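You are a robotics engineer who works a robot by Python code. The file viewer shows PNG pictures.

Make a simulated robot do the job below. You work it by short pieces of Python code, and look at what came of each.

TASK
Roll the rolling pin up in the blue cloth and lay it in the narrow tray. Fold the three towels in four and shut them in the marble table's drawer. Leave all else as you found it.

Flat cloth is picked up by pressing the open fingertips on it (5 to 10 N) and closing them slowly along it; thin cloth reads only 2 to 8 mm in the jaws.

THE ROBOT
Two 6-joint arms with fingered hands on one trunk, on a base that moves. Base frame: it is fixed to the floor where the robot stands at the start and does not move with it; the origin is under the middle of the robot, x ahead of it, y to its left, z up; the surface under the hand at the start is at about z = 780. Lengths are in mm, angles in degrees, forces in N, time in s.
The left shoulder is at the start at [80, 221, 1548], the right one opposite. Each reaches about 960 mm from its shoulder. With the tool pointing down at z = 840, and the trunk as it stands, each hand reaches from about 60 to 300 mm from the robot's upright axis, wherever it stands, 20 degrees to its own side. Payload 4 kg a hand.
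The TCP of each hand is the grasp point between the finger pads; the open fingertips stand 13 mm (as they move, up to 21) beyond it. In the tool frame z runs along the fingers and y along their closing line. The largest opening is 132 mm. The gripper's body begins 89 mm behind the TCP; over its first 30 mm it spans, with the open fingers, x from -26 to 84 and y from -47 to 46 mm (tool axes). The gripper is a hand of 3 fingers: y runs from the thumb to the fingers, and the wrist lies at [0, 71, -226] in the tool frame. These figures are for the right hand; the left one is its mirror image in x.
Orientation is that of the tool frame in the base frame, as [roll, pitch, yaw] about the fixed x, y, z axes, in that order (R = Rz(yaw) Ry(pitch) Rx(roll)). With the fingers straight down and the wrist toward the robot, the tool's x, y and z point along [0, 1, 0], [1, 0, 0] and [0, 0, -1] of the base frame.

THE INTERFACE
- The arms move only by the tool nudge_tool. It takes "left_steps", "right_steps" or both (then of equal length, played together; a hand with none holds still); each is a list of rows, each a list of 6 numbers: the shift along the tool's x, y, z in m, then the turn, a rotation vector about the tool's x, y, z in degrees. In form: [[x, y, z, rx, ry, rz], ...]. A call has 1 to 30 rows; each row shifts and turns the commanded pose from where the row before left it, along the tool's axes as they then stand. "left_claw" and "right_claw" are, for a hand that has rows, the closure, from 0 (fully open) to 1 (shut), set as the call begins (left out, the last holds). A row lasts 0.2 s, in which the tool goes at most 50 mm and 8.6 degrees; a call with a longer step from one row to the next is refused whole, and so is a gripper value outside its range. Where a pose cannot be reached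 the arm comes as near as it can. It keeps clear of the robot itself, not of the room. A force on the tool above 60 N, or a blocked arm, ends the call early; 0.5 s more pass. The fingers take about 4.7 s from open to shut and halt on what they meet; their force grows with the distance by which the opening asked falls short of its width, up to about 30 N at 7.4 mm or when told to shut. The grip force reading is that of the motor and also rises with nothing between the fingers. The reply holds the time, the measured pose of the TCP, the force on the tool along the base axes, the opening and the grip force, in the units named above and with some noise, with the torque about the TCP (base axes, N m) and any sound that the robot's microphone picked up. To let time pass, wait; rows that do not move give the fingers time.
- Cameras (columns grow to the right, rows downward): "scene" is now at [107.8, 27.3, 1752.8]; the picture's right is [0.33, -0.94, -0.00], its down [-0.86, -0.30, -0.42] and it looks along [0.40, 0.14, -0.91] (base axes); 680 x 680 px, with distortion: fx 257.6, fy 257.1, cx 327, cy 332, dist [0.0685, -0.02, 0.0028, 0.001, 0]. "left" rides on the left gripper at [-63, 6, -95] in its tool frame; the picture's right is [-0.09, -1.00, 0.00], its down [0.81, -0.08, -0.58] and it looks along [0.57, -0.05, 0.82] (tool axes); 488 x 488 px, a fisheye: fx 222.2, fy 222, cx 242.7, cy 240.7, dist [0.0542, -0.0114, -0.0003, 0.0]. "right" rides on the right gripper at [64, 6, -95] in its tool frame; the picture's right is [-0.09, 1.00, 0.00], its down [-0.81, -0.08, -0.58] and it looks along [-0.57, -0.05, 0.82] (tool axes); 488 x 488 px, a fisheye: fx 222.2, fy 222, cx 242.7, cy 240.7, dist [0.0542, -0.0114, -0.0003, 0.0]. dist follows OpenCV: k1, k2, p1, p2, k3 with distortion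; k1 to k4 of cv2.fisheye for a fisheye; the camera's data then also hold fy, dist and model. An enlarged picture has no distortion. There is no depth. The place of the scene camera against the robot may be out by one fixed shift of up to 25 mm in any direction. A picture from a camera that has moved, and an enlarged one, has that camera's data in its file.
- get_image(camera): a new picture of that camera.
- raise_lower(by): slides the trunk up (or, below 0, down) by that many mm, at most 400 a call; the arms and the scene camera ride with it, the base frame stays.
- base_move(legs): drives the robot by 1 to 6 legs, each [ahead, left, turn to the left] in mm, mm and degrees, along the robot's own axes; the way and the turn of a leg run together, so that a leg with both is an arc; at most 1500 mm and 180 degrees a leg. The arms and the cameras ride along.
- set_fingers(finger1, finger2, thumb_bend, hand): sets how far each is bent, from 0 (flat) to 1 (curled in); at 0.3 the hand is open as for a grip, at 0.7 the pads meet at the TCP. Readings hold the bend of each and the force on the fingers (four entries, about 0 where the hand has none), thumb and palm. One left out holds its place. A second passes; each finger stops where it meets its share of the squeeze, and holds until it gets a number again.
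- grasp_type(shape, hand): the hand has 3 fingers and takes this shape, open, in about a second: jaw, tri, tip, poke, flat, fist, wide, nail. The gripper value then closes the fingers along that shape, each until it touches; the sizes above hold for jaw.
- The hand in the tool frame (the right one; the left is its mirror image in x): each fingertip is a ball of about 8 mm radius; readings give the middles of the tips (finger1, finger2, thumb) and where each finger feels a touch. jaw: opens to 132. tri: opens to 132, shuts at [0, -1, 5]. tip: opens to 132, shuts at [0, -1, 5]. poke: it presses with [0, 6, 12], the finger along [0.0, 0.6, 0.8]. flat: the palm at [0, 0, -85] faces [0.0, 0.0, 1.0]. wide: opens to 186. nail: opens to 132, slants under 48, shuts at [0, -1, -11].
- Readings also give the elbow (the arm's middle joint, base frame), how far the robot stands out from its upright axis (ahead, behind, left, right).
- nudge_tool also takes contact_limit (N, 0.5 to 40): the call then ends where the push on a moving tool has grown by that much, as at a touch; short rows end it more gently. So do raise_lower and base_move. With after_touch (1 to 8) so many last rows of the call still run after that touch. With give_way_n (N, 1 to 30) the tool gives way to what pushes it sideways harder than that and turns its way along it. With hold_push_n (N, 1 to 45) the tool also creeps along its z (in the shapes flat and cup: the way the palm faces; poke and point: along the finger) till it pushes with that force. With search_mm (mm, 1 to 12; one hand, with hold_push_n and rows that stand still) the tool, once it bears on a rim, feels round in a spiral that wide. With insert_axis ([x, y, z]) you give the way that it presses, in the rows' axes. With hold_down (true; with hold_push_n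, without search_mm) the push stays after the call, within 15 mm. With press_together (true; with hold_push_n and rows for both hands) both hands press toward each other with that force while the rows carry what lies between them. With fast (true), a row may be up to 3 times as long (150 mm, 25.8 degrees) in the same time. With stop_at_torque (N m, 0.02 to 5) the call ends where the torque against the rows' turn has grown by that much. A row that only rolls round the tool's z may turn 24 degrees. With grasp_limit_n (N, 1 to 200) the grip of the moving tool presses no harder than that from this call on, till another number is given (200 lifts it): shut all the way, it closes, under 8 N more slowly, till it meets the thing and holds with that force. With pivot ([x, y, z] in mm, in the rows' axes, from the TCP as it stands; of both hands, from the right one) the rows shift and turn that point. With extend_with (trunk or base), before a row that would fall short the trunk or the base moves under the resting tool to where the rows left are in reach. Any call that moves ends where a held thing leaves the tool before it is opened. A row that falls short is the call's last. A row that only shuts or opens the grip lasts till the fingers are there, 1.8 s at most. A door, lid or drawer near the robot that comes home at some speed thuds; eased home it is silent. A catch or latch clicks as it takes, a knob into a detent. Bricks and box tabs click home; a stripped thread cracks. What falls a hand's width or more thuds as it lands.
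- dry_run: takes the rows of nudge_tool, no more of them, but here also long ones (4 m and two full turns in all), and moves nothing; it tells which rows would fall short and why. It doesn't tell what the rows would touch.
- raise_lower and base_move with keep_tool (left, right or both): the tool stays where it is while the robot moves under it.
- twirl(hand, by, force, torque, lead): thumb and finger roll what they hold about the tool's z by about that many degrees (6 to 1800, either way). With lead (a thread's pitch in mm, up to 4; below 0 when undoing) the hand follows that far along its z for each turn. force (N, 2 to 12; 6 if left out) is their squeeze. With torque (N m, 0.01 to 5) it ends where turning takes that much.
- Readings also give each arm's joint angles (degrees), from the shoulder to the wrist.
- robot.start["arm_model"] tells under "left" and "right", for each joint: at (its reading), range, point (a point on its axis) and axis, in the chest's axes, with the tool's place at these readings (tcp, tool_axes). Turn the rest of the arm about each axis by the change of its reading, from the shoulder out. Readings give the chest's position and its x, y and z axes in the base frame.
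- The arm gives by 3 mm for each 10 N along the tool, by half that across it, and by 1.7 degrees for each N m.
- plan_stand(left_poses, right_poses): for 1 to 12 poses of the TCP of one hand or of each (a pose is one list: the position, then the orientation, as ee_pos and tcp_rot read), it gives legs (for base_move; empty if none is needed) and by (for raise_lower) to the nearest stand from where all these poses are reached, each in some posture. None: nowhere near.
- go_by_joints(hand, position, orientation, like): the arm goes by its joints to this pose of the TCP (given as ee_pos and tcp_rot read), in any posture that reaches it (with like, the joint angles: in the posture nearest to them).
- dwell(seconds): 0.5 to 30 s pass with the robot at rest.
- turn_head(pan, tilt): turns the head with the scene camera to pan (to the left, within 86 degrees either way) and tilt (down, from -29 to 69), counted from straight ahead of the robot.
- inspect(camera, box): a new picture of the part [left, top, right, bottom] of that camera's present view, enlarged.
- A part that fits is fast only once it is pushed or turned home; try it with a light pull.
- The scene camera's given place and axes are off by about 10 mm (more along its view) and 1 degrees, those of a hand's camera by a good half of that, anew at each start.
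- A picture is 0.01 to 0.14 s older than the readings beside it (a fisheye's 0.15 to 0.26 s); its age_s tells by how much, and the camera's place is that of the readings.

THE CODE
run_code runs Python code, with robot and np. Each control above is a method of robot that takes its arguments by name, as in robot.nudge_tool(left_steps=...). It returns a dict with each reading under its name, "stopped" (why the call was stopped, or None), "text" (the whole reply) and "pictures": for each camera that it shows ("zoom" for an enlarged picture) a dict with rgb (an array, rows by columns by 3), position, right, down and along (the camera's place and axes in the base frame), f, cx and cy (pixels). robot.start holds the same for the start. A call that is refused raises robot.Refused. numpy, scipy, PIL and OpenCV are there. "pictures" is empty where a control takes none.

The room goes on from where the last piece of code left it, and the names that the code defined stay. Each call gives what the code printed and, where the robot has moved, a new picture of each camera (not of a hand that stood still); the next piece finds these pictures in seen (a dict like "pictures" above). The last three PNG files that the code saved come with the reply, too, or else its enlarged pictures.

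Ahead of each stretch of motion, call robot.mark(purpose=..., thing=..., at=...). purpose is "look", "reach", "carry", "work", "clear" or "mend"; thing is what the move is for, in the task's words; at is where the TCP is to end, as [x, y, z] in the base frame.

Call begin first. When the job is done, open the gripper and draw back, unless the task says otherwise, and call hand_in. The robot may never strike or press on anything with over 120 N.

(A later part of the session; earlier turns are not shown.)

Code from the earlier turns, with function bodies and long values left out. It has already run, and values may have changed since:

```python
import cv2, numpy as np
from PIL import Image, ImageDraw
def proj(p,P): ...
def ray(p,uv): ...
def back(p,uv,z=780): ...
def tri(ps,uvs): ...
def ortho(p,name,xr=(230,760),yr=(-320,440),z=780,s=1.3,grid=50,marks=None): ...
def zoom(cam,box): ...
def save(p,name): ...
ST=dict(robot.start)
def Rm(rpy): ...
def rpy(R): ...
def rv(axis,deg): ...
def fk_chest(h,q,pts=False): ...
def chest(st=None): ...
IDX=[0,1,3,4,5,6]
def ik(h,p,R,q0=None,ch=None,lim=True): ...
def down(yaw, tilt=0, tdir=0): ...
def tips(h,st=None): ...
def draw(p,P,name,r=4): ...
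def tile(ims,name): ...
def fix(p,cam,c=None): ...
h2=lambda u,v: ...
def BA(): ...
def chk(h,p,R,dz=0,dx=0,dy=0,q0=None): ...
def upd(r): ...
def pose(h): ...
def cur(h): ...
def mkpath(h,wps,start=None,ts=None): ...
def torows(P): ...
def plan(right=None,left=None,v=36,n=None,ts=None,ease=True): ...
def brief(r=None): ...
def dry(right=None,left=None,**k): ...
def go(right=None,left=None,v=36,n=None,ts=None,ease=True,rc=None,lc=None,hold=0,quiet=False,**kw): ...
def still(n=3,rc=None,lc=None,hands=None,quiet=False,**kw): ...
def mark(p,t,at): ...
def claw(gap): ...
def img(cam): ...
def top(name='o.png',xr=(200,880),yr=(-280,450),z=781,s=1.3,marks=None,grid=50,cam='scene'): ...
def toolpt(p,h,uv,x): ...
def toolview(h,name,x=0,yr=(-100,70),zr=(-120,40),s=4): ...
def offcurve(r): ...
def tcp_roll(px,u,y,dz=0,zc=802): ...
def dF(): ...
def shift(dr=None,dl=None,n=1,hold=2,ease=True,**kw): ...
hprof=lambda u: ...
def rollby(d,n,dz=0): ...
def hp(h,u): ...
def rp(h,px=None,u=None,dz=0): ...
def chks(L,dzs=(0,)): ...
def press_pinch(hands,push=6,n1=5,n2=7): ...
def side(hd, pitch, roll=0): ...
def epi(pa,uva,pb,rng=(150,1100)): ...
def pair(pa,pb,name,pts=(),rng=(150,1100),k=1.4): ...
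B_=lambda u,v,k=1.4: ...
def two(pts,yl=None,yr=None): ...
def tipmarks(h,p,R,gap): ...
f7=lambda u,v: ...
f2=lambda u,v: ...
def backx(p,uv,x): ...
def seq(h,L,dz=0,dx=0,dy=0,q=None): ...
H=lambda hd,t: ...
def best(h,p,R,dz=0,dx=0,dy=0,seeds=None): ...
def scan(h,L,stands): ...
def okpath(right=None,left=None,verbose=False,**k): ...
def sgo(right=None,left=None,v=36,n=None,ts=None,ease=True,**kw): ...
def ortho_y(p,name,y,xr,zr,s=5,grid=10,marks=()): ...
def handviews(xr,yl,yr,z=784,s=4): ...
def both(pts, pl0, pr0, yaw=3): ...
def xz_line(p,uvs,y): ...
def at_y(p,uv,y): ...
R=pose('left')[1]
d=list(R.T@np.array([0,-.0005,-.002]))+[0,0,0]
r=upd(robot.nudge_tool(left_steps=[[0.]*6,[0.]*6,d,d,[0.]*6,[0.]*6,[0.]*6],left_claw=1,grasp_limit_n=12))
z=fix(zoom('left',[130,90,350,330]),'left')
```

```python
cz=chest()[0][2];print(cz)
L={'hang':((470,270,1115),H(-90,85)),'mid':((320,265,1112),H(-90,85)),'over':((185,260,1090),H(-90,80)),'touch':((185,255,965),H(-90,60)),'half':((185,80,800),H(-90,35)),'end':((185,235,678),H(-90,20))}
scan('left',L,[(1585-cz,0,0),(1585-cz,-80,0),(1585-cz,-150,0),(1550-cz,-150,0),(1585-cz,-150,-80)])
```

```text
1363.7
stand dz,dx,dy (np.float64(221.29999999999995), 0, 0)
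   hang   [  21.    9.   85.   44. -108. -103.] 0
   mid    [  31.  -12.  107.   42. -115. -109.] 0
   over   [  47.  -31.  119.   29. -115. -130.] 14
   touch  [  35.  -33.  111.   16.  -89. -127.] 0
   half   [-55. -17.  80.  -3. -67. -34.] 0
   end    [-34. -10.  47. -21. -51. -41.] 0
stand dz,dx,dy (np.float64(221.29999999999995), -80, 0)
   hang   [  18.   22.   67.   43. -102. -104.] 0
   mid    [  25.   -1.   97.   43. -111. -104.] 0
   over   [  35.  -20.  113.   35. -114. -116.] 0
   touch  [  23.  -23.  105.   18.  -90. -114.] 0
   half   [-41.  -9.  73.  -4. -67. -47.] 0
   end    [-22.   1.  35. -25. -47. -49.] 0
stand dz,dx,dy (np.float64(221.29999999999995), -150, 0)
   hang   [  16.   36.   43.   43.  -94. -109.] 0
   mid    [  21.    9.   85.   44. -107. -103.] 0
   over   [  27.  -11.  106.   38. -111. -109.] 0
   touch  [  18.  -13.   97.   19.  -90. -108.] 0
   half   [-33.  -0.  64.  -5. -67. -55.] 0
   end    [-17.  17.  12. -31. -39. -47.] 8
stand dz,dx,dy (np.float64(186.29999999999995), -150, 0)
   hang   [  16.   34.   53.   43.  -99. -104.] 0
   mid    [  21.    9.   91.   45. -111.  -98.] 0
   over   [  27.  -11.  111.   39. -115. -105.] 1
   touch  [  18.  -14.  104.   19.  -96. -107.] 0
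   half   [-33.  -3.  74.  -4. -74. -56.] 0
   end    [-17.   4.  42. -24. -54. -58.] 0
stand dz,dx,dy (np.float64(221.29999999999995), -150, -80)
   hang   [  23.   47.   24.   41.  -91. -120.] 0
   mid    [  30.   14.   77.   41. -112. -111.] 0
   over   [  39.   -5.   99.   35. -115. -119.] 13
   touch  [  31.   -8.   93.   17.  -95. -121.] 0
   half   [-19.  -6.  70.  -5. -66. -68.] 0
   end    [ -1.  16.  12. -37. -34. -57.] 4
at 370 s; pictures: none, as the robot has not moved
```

```python
mark('carry','red towel',(190,265,1085))
r=go(left=[((500,395,835),H(-90,73)),((485,345,888),H(-90,76))],v=22,quiet=True)
print(r['stopped'],ST['left_fingertips'])
r=upd(robot.raise_lower(by=221));brief(r);print(ST['left_fingertips'])
z=zoom('scene',[240,270,400,430]);save(z,'z.png')
W=[((400,300,1112),H(-90,80)),((260,270,1108),H(-90,78)),((190,255,1070),H(-90,68)),((185,255,1000),H(-90,60))]
okpath(left=W,verbose=True)
```

```text
None [[-11.6, 5.2, 5.8], [12.0, 5.0, 5.6], [-0.3, -7.1, 4.4]]
R [409.2, -169.6, 1116.3] [136.1, -21.8, 68.6] F [0.5, -1.9, 2.3] gap 61.6 ff 0.0 q [23, -20, 132, 23, -107, 7]
L [484.8, 345.2, 1108.4] [103.9, -0.1, 0.2] F [-0.3, -0.3, 0.6] gap 0.0 ff 11.4 q [28, 14, 82, 34, -111, -109]
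t 376.0 base [-15.4, 105.7, -0.0] chest z 1584.7 []
[[-11.6, 5.2, 5.8], [12.0, 5.0, 5.6], [-0.3, -7.1, 4.4]]
13 rows: left hand would fall short: row 6, 7, 10, 11, 12, 13 (row 6: joint 5 at its end (1 is at the shoulder); short by 36.0 mm and 1.0 degrees; no clear posture reaches the last pose from here; it does with the base 100.0 mm ahead and 0.0 to the left; it does with the tool turned by [30.0, 0.0, 0.0] degrees about the base axes; with extend_with the robot looks for a place from which the rows are in reach)
left fingertips at the last pose, as now bent (base frame): [[172.0, 249.0, 1002.0], [196.0, 249.0, 1002.0], [184.0, 256.0, 992.0]]
at 377 s; pictures: scene, right, left, z.png
```

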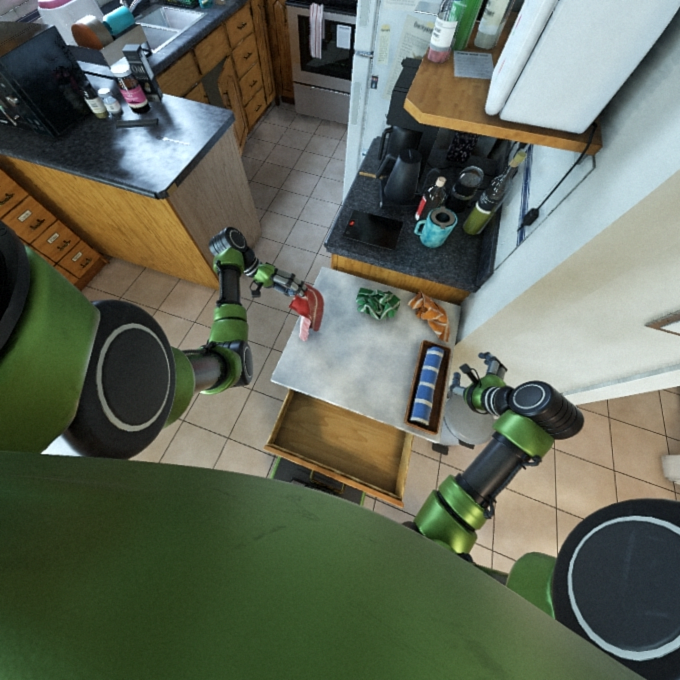

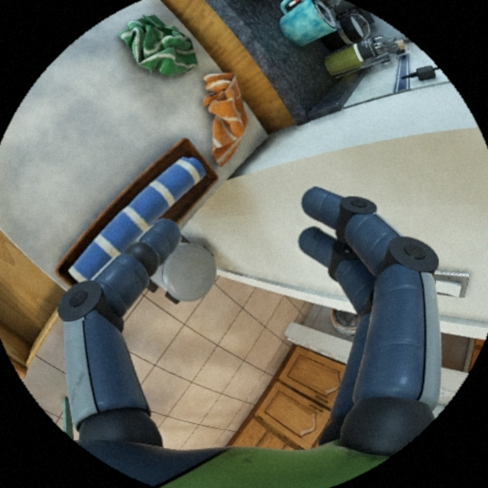

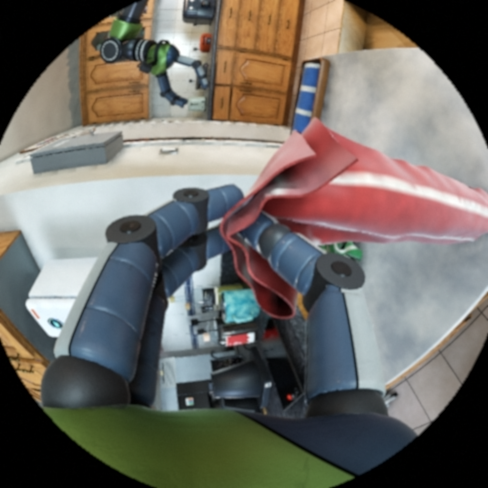

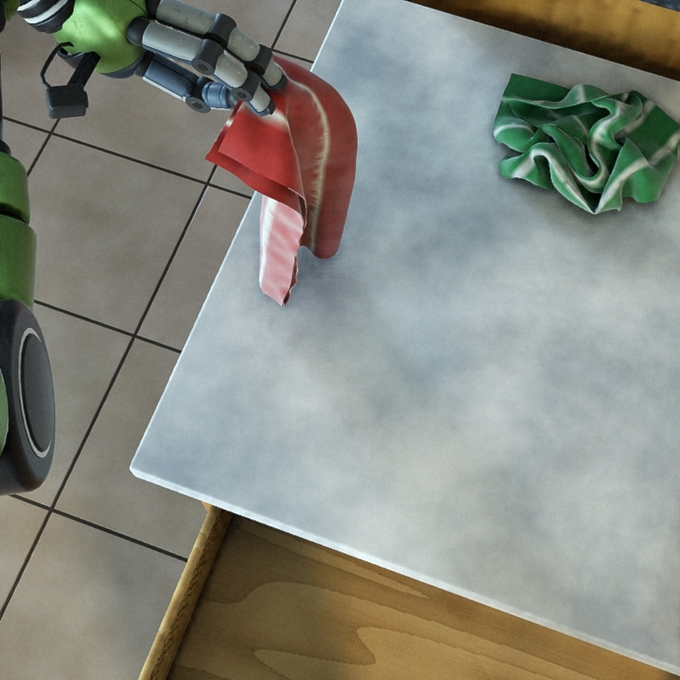

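```python
mark('carry','red towel',(180,255,1000))
r=upd(robot.base_move(legs=[[-130,0,0]]));brief(r)
for W in ([((270,290,1110),H(-90,76)),((190,262,1098),H(-90,70)),((180,255,1050),H(-90,55)),((180,255,1000),H(-90,42))],
          [((270,290,1110),H(-90,80)),((190,262,1095),H(-90,76)),((180,255,1050),H(-90,62)),((180,255,1000),H(-90,48))]):
    if okpath(left=W,v=28):
        r=go(left=W,v=28);break
z=zoom('scene',[240,290,400,450]);save(z,'z.png')
```

```text
R [279.6, -171.0, 1116.9] [136.1, -21.8, 68.6] F [0.2, -1.8, 2.8] gap 61.6 ff 0.0 q [23, -20, 132, 23, -107, 7]
L [355.9, 344.3, 1108.5] [104.0, 0.0, 0.0] F [-0.8, -0.4, 0.9] gap 0.0 ff 11.8 q [28, 14, 83, 34, -111, -109]
t 379.9 base [-151.4, 111.3, -0.2] chest z 1584.5 []
R [277.0, -171.5, 1117.6] [136.1, -21.8, 68.5] F [0.3, -2.0, 3.0] gap 61.6 ff 0.0 q [23, -20, 132, 23, -107, 7]
L [177.5, 254.6, 1000.3] [137.8, -0.1, -0.1] F [-0.2, -0.4, 0.7] gap 0.0 ff 12.6 q [6, -21, 116, 2, -96, -96]
t 383.9 base [-151.5, 111.3, -0.2] chest z 1584.6 ["left joints allow a turn about the tool's z of: [60.0, -30.0]"]
at 385 s; pictures: scene, right, left, z.png
```

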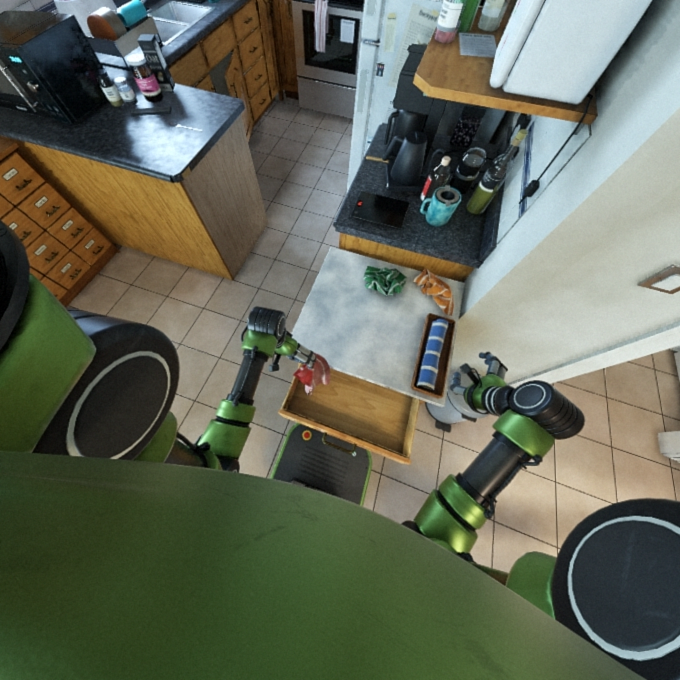

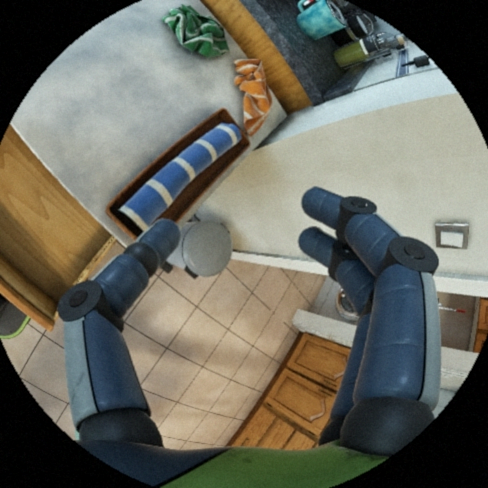

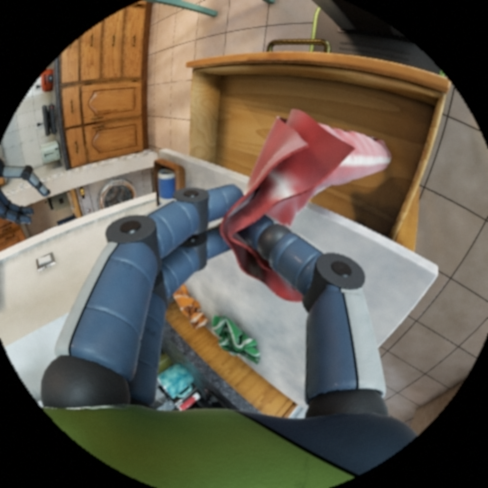

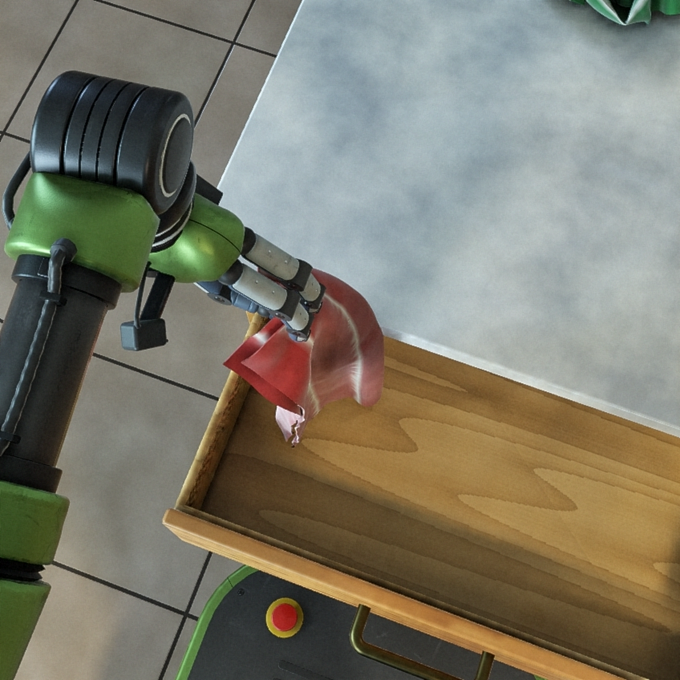

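```python
ps=fix(zoom('scene',[285,345,345,405]),'scene');pl=fix(zoom('left',[230,90,410,270]),'left')
tile([Image.fromarray(ps['rgb']).resize((900,900),Image.LANCZOS),Image.fromarray(pl['rgb']).resize((900,900),Image.LANCZOS)],'h.png')
ortho(ps,'a.png',xr=(60,330),yr=(150,400),z=685,s=3.5,grid=20)
print(ps['position'],pl['position'])
```

```text
[ -34.9  120.9 1783.7] [ 118.6  320.4 1074.5]
at 388 s; pictures: h.png, a.png
```

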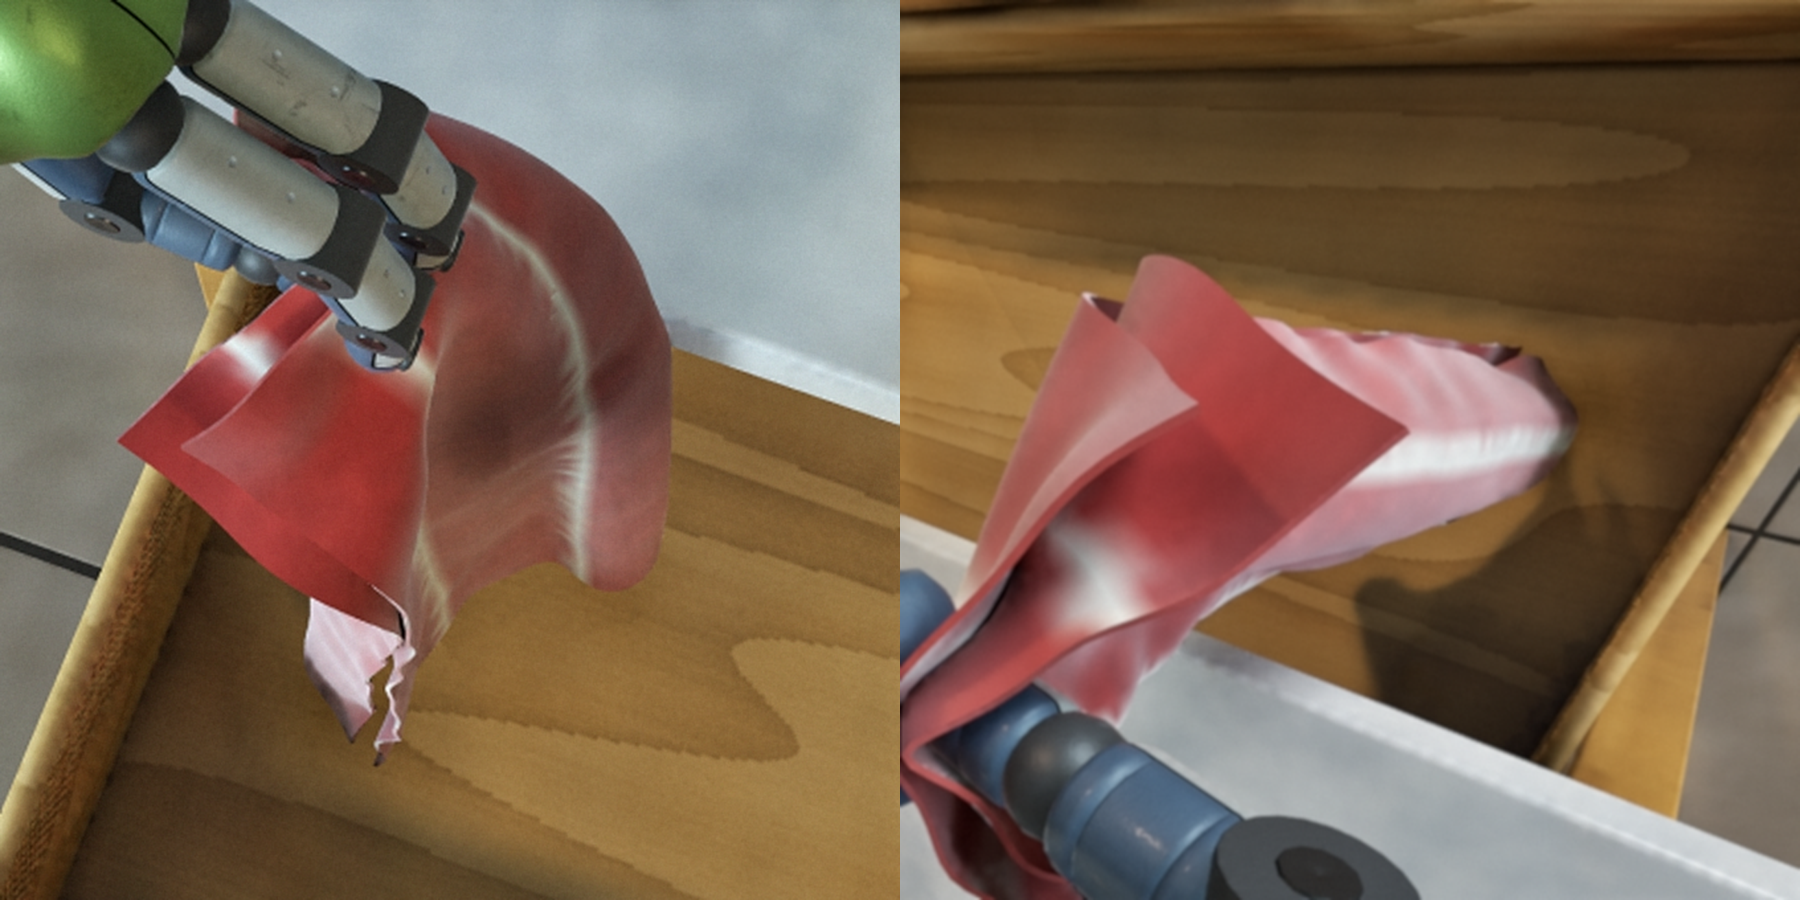

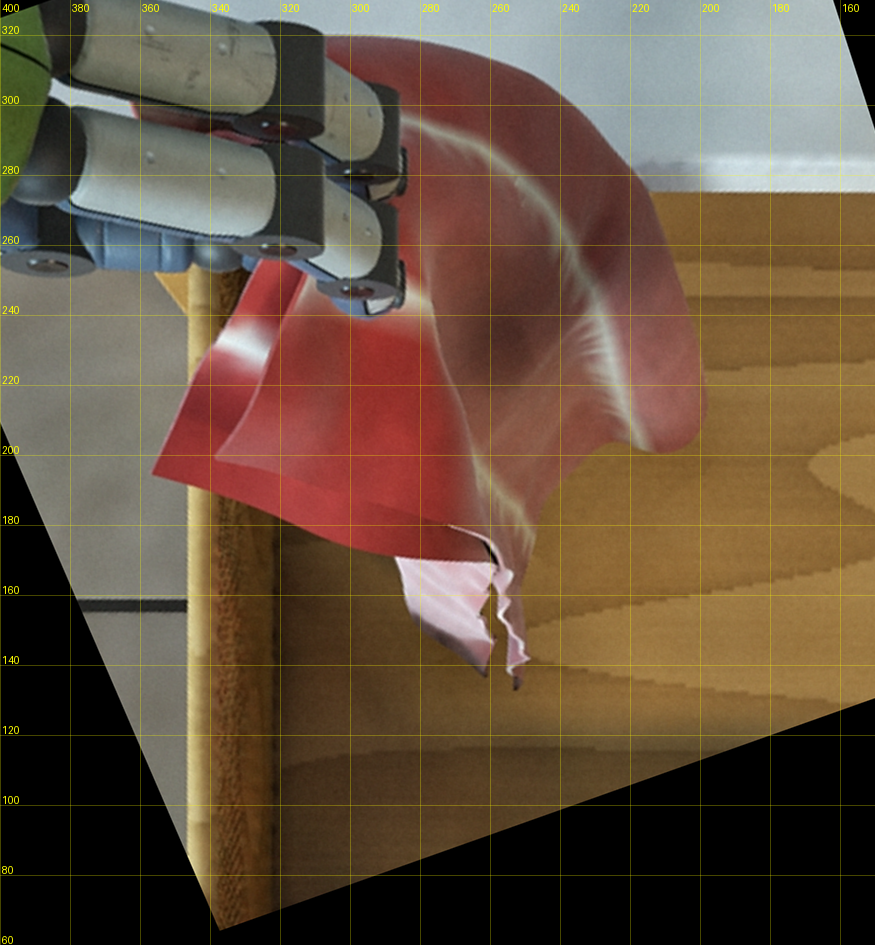

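```python
mark('work','red towel',(172,-60,855))
W=[((176,245,972),H(-90,42)),((175,200,957),H(-90,42)),((174,110,930),H(-90,41)),((173,20,892),H(-90,40)),((172,-60,855),H(-90,38))]
r=sgo(left=W,v=18)
p=top(xr=(20,300),yr=(-180,350),s=2,grid=20,z=653)
z=img('left');save(z,'h.png')
```

```text
R [277.5, -172.3, 1117.3] [136.1, -21.8, 68.5] F [0.3, -2.2, 3.0] gap 61.6 ff 0.0 q [23, -20, 132, 23, -107, 7]
L [172.4, -59.6, 854.1] [142.1, -0.2, 0.0] F [-0.1, 0.7, 0.4] gap 0.0 ff 12.1 q [-52, 5, 67, -2, -74, -38]
t 393.8 base [-151.5, 111.3, -0.2] chest z 1584.6 ["left joints allow a turn about the tool's z of: [110.0, -230.0]"]
at 396 s; pictures: scene, left, o.png, h.png
```

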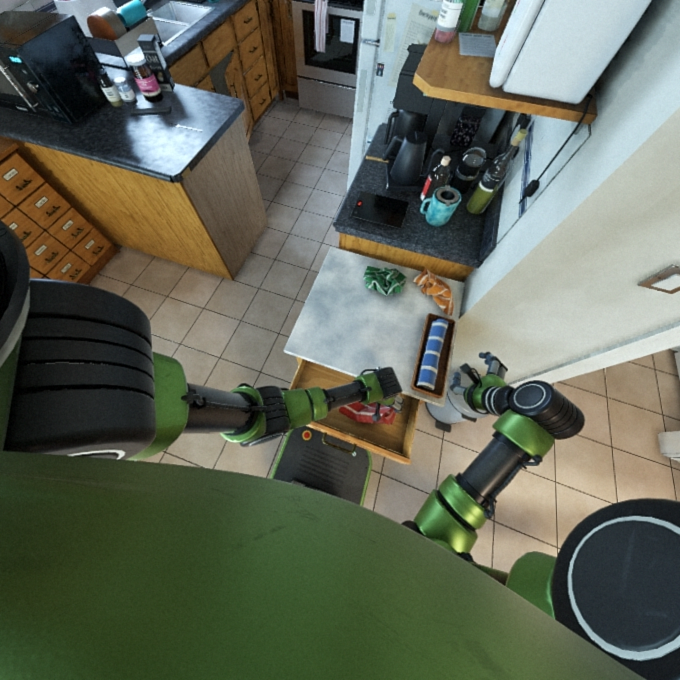

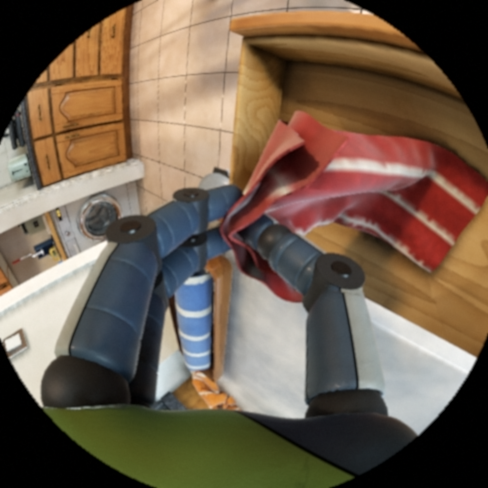

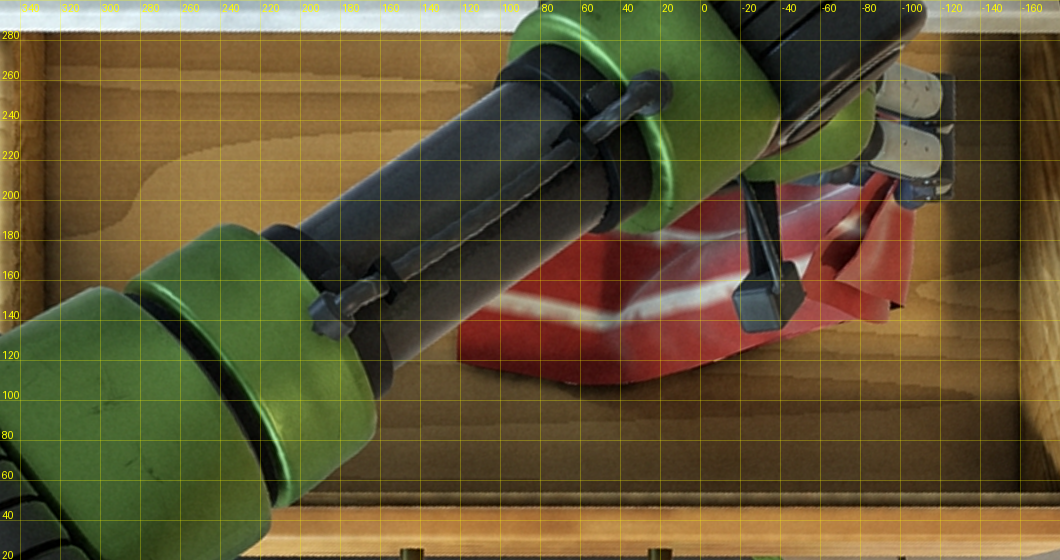

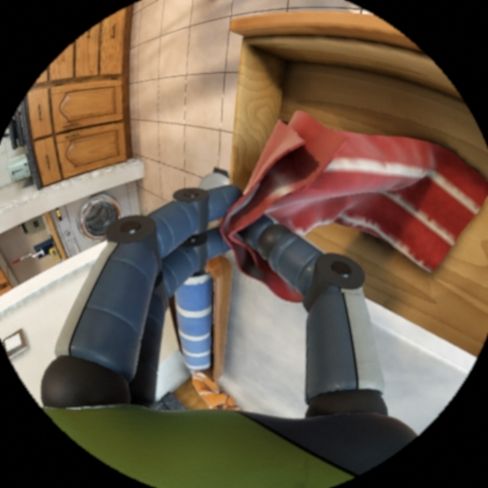

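```python
pl=fix(zoom('left',[270,80,488,298]),'left')
Image.fromarray(pl['rgb']).resize((900,900),Image.LANCZOS).save('h.png')
ortho(pl,'a.png',xr=(60,300),yr=(-120,180),z=654,s=3,grid=20);print(pl['position'])
```

```text
[113.1   0.8 932.7]
at 398 s; pictures: h.png, a.png
```

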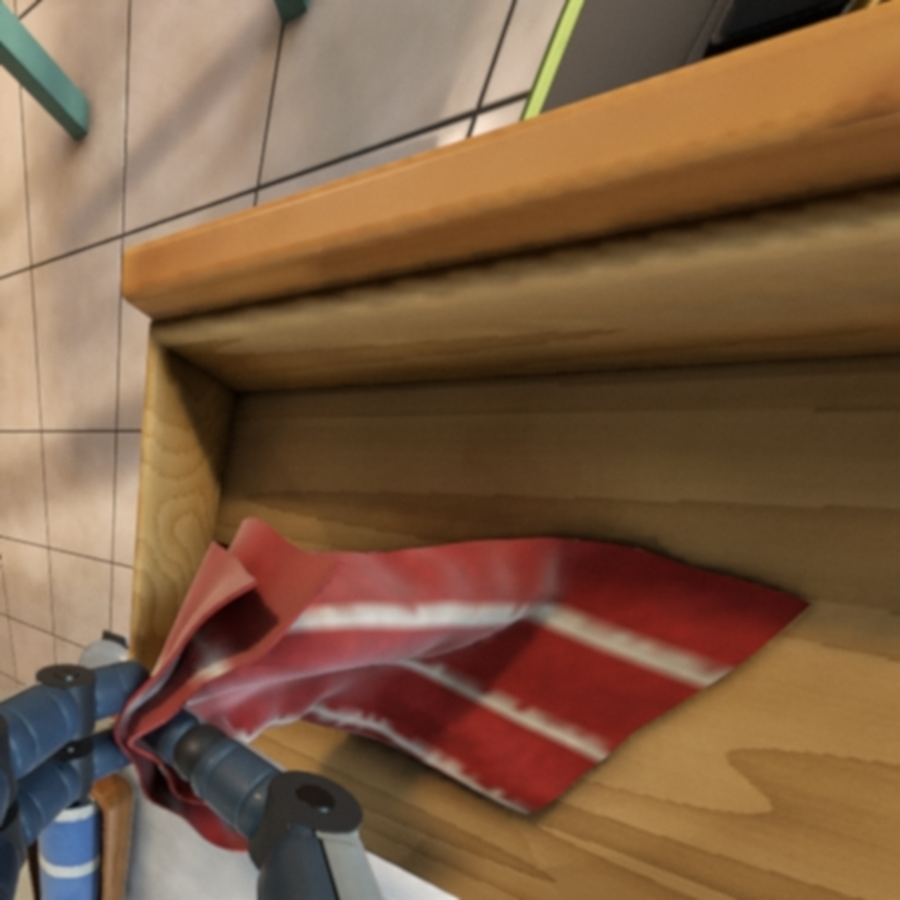

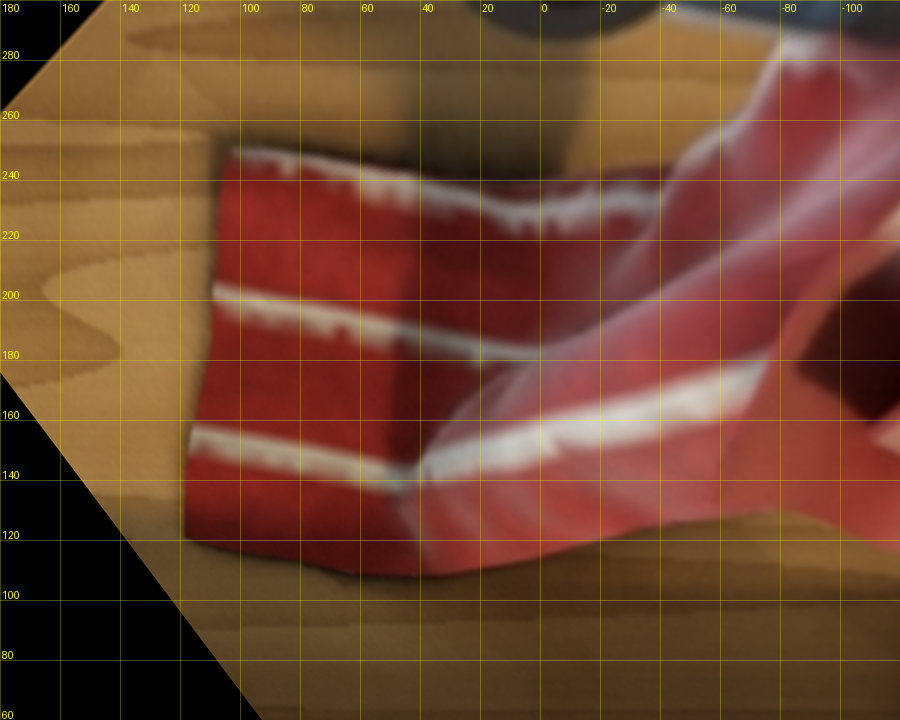

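```python
mark('work','red towel',(178,-132,806))
W=[((177,-110,828),H(-92,37)),((178,-132,806),H(-94,36))]
r=sgo(left=W,v=16)
pl=fix(zoom('left',[230,60,488,318]),'left')
Image.fromarray(pl['rgb']).resize((900,900),Image.LANCZOS).save('h.png')
ortho(pl,'a.png',xr=(60,300),yr=(-180,120),z=654,s=3,grid=20);print(pl['position'])
p=top(xr=(20,300),yr=(-200,200),s=2,grid=20,z=653)
```

```text
R [277.2, -172.2, 1117.4] [136.0, -21.9, 68.6] F [0.5, -2.1, 2.5] gap 61.6 ff 0.0 q [23, -20, 133, 23, -107, 7]
L [177.8, -131.7, 805.6] [143.9, 0.4, -3.7] F [-0.6, 0.3, 0.3] gap 0.0 ff 12.2 q [-57, 30, 19, -3, -53, -35]
t 401.2 base [-151.5, 111.3, -0.2] chest z 1584.6 ["left joints allow a turn about the tool's z of: [90.0, 0.0]"]
[123.3 -70.6 886.5]
at 403 s; pictures: scene, left, h.png, a.png, o.png
```

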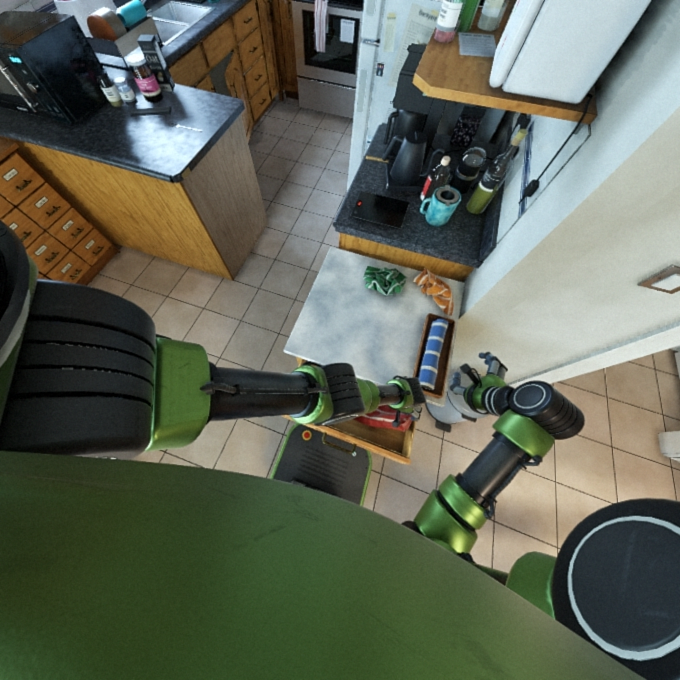

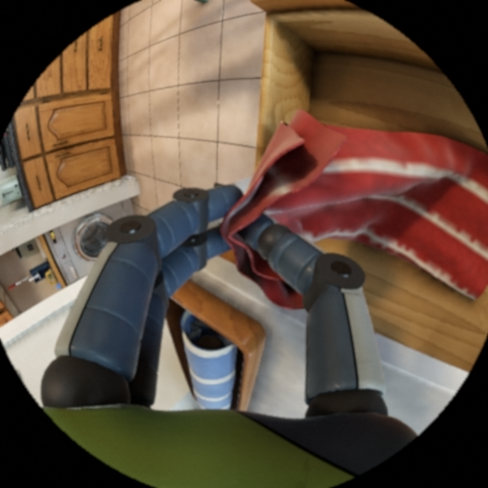

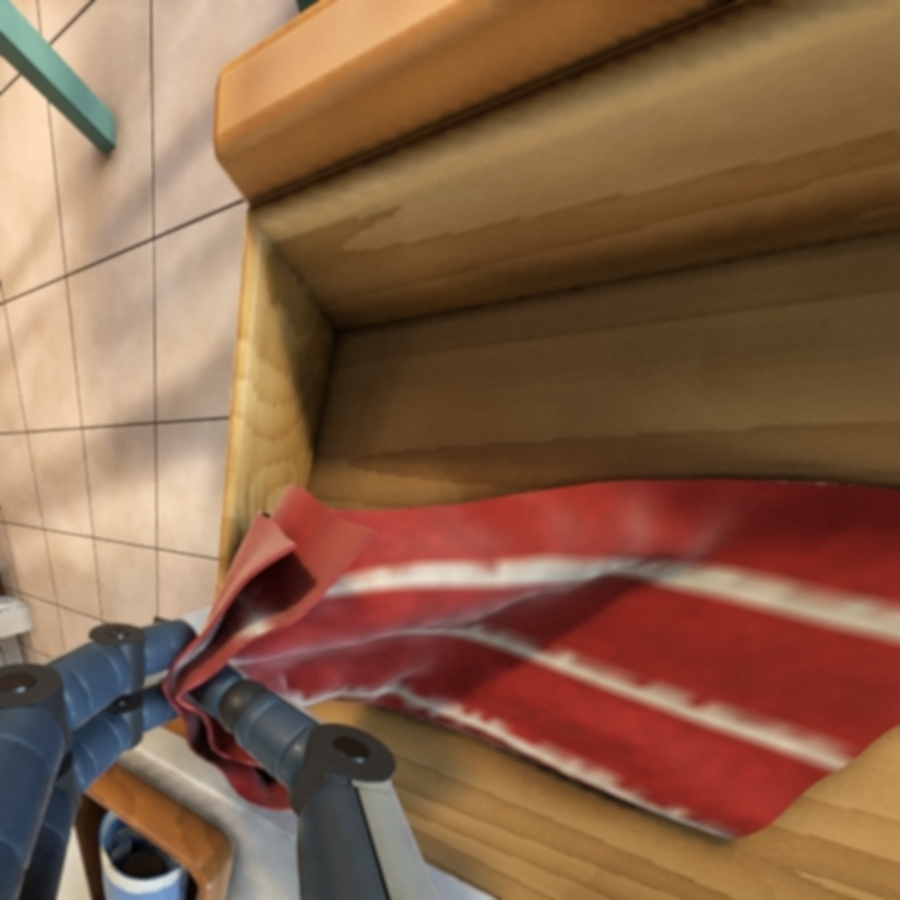

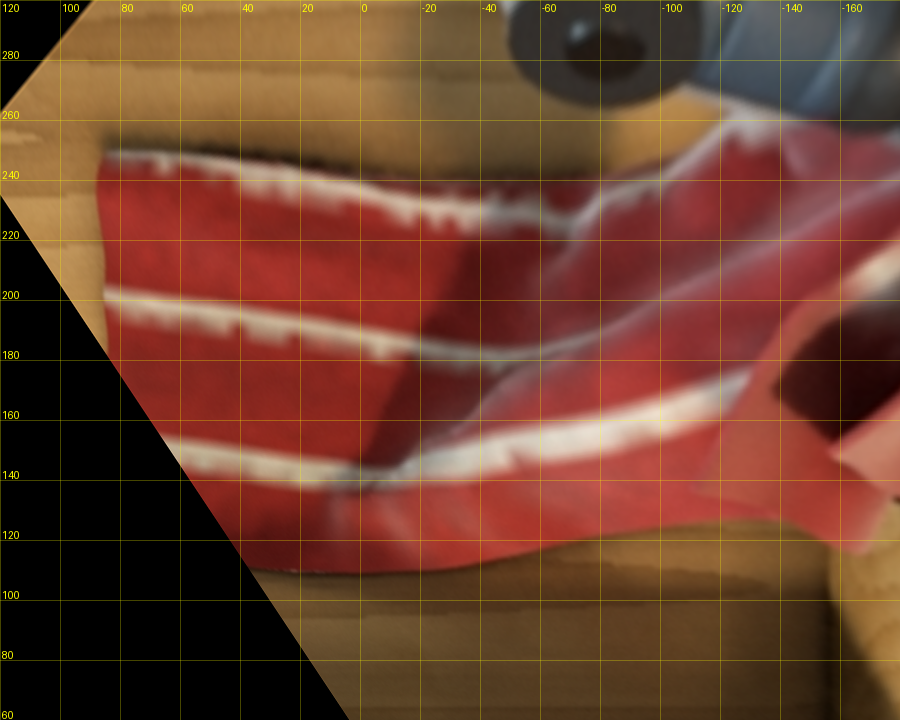

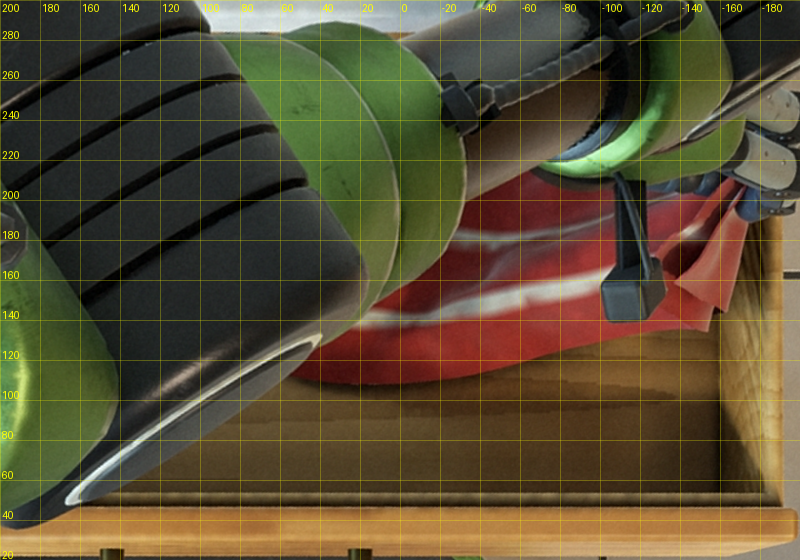

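```python
W=[((175,-100,766),H(-96,36)),((175,-55,752),H(-97,35)),((179,0,728),H(-98,33)),((183,45,700),H(-98,31)),((186,73,679),H(-98,30))]
q=ST['left_joint angles'];ok=True
for p_,R_ in W:
    q,e=chk('left',p_,R_,-32,q0=[-40,10,0,60,0,-60,-40]);print(q[IDX].round(),round(e));ok&=e<1
if ok:
    mark('work','red towel',(186,73,679))
    upd(robot.raise_lower(by=-32))
    r=sgo(left=W[:4],v=14)
    pl=fix(img('left'),'left')
    Image.fromarray(pl['rgb']).resize((900,900),Image.LANCZOS).save('h.png')
    ortho(pl,'a.png',xr=(60,300),yr=(-140,160),z=654,s=3,grid=20);print(pl['position'])
    p=top(xr=(20,300),yr=(-200,200),s=2,grid=20,z=657)
```

```text
[-54.  22.  32.  -3. -57. -40.] 0
[-51.  16.  39.  -4. -59. -44.] 0
[-46.  13.  38.  -7. -56. -48.] 0
[-41.  15.  30. -10. -50. -50.] 0
[-38.  21.  12. -14. -39. -49.] 3
at 403 s; pictures: none, as the robot has not moved
```

```python
mark('work','red towel',(186,73,679))
r=sgo(left=[((176,-114,812),H(-95,36))],v=16,quiet=True) if False else None
upd(robot.raise_lower(by=-44))
W=[((175,-98,764),H(-96,36)),((175,-55,752),H(-97,35)),((179,0,728),H(-98,33)),((183,45,700),H(-98,31))]
r=sgo(left=W,v=14)
def drawerview(yr=(-160,180)):
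    pl=fix(img('left'),'left')
    Image.fromarray(pl['rgb']).resize((900,900),Image.LANCZOS).save('h.png')
    ortho(pl,'a.png',xr=(60,300),yr=yr,z=654,s=3,grid=20);print(pl['position'])
    p=top(xr=(20,300),yr=(yr[0]-30,yr[1]+30),s=2,grid=20,z=657)
drawerview()
```

```text
R [277.9, -171.9, 1073.3] [136.1, -21.8, 68.5] F [0.4, -1.8, 3.0] gap 61.6 ff 0.1 q [23, -20, 132, 23, -107, 7]
L [185.0, 44.4, 700.9] [149.1, -0.3, -8.3] F [0.1, -0.2, 0.1] gap 0.0 ff 12.3 q [-41, 11, 40, -10, -55, -51]
t 409.4 base [-151.5, 111.3, -0.2] chest z 1540.5 ["left joints allow a turn about the tool's z of: [70.0, -30.0]"]
[133.3 102.6 785.9]
at 410 s; pictures: scene, right, left, h.png, a.png, o.png
```

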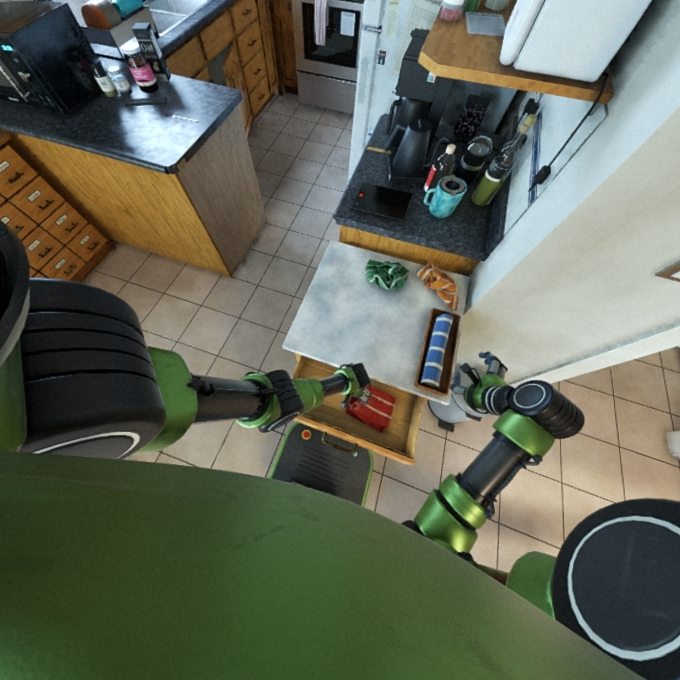

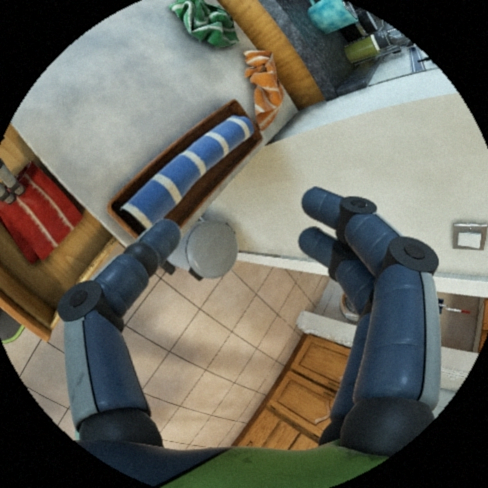

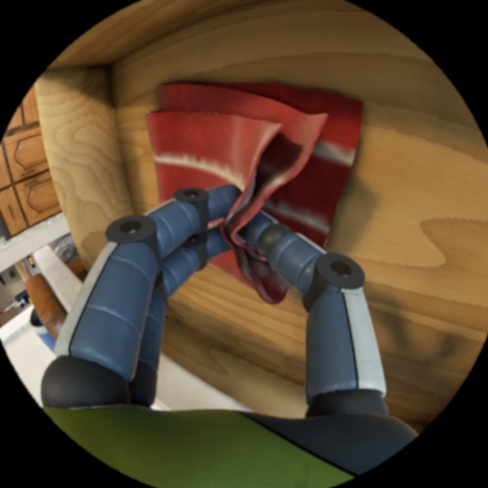

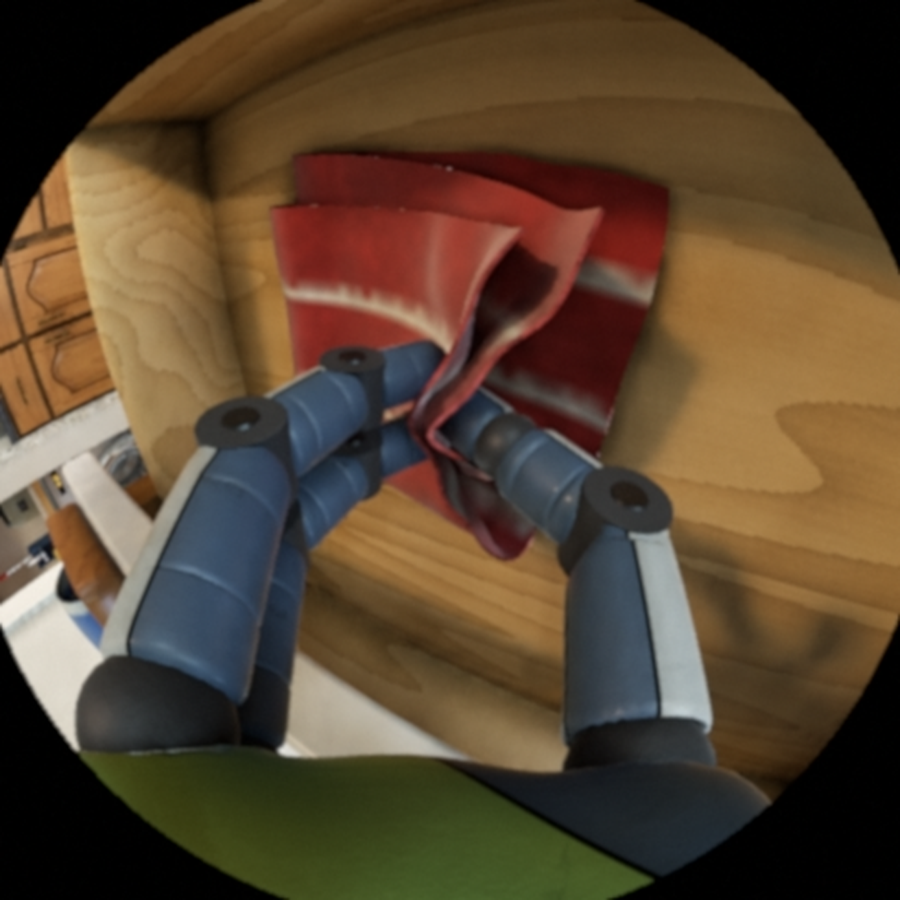

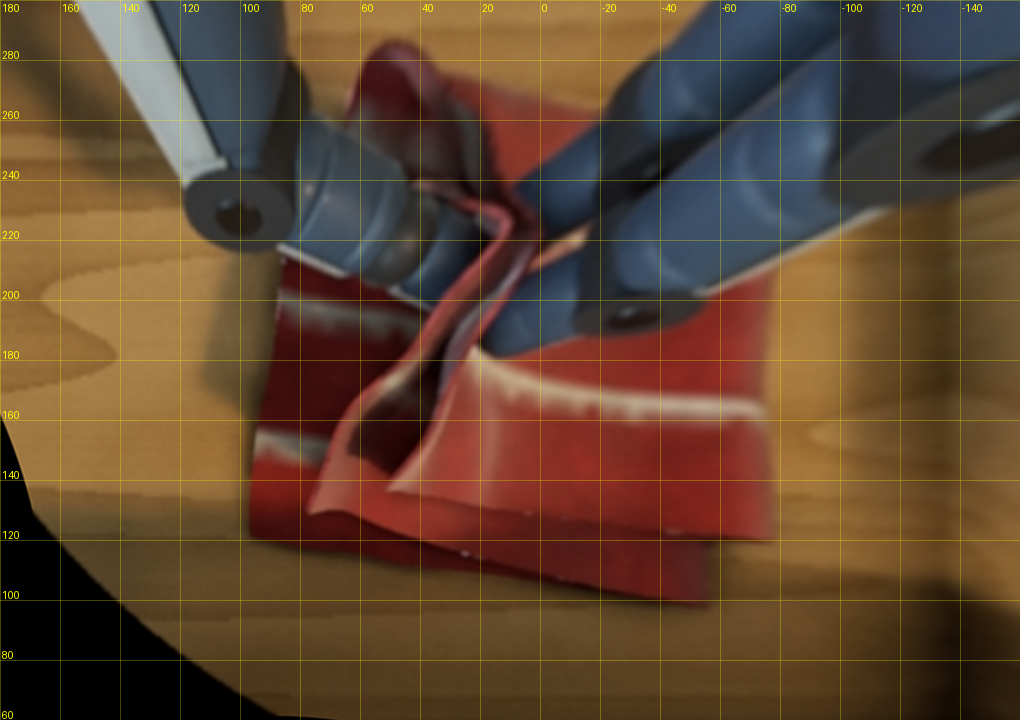

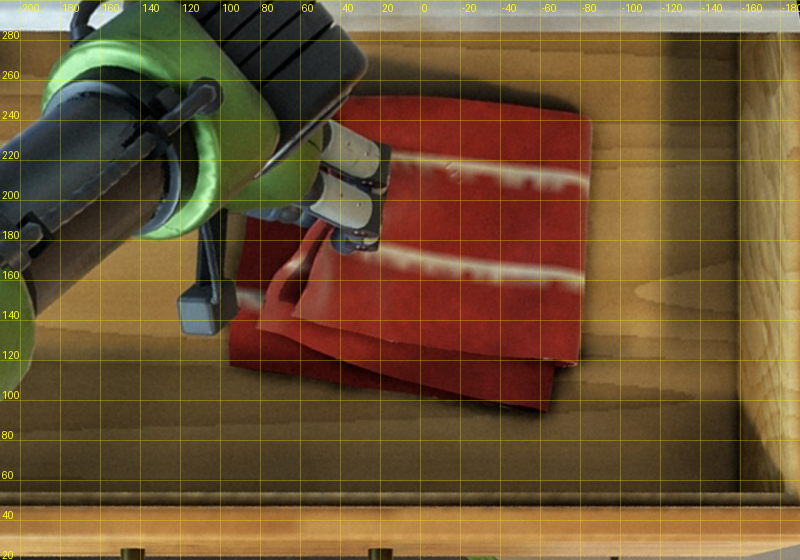

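```python
r=sgo(left=[((187,66,684),H(-98,32)),((188,77,673),H(-98,33))],v=10)
print(tips('left').round(1))
if r and not r['stopped']:
    mark('clear','red towel',(180,130,800))
    R=pose('left')[1]
    st=lambda v:list(R.T@np.array(v)/1000)+[0,0,0]
    r=upd(robot.nudge_tool(left_steps=[st([0,0,1]),st([0,2,3]),st([0,3,3]),st([0,5,4]),st([0,8,6]),st([0,12,10])],left_claw=claw(30)));brief(r)
    drawerview()
```

```text
R [278.0, -171.9, 1073.2] [136.1, -21.8, 68.5] F [0.7, -1.9, 3.2] gap 61.6 ff 0.0 q [23, -20, 132, 23, -107, 7]
L [187.9, 77.4, 672.5] [147.1, 0.1, -8.1] F [-0.6, 0.2, 0.3] gap 0.0 ff 12.2 q [-35, 16, 24, -9, -43, -56]
t 411.9 base [-151.5, 111.3, -0.2] chest z 1540.5 ["left joints allow a turn about the tool's z of: [60.0, 0.0]"]
[[175.4  71.6 670.5]
 [198.8  68.5 670.5]
 [188.9  81.1 664.8]]
R [277.8, -171.5, 1073.4] [136.1, -21.8, 68.5] F [0.9, -1.6, 3.1] gap 61.6 ff 0.2 q [23, -20, 132, 23, -107, 7]
L [188.1, 107.4, 699.5] [147.1, 0.1, -8.1] F [-0.5, -0.5, 0.7] gap 31.8 ff 0.1 q [-31, 4, 48, -8, -55, -62]
t 414.3 base [-151.5, 111.3, -0.2] chest z 1540.5 ["left joints allow a turn about the tool's z of: [60.0, -50.0]"]
[137.3 168.1 783.3]
at 414 s; pictures: scene, left, h.png, a.png, o.png
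```

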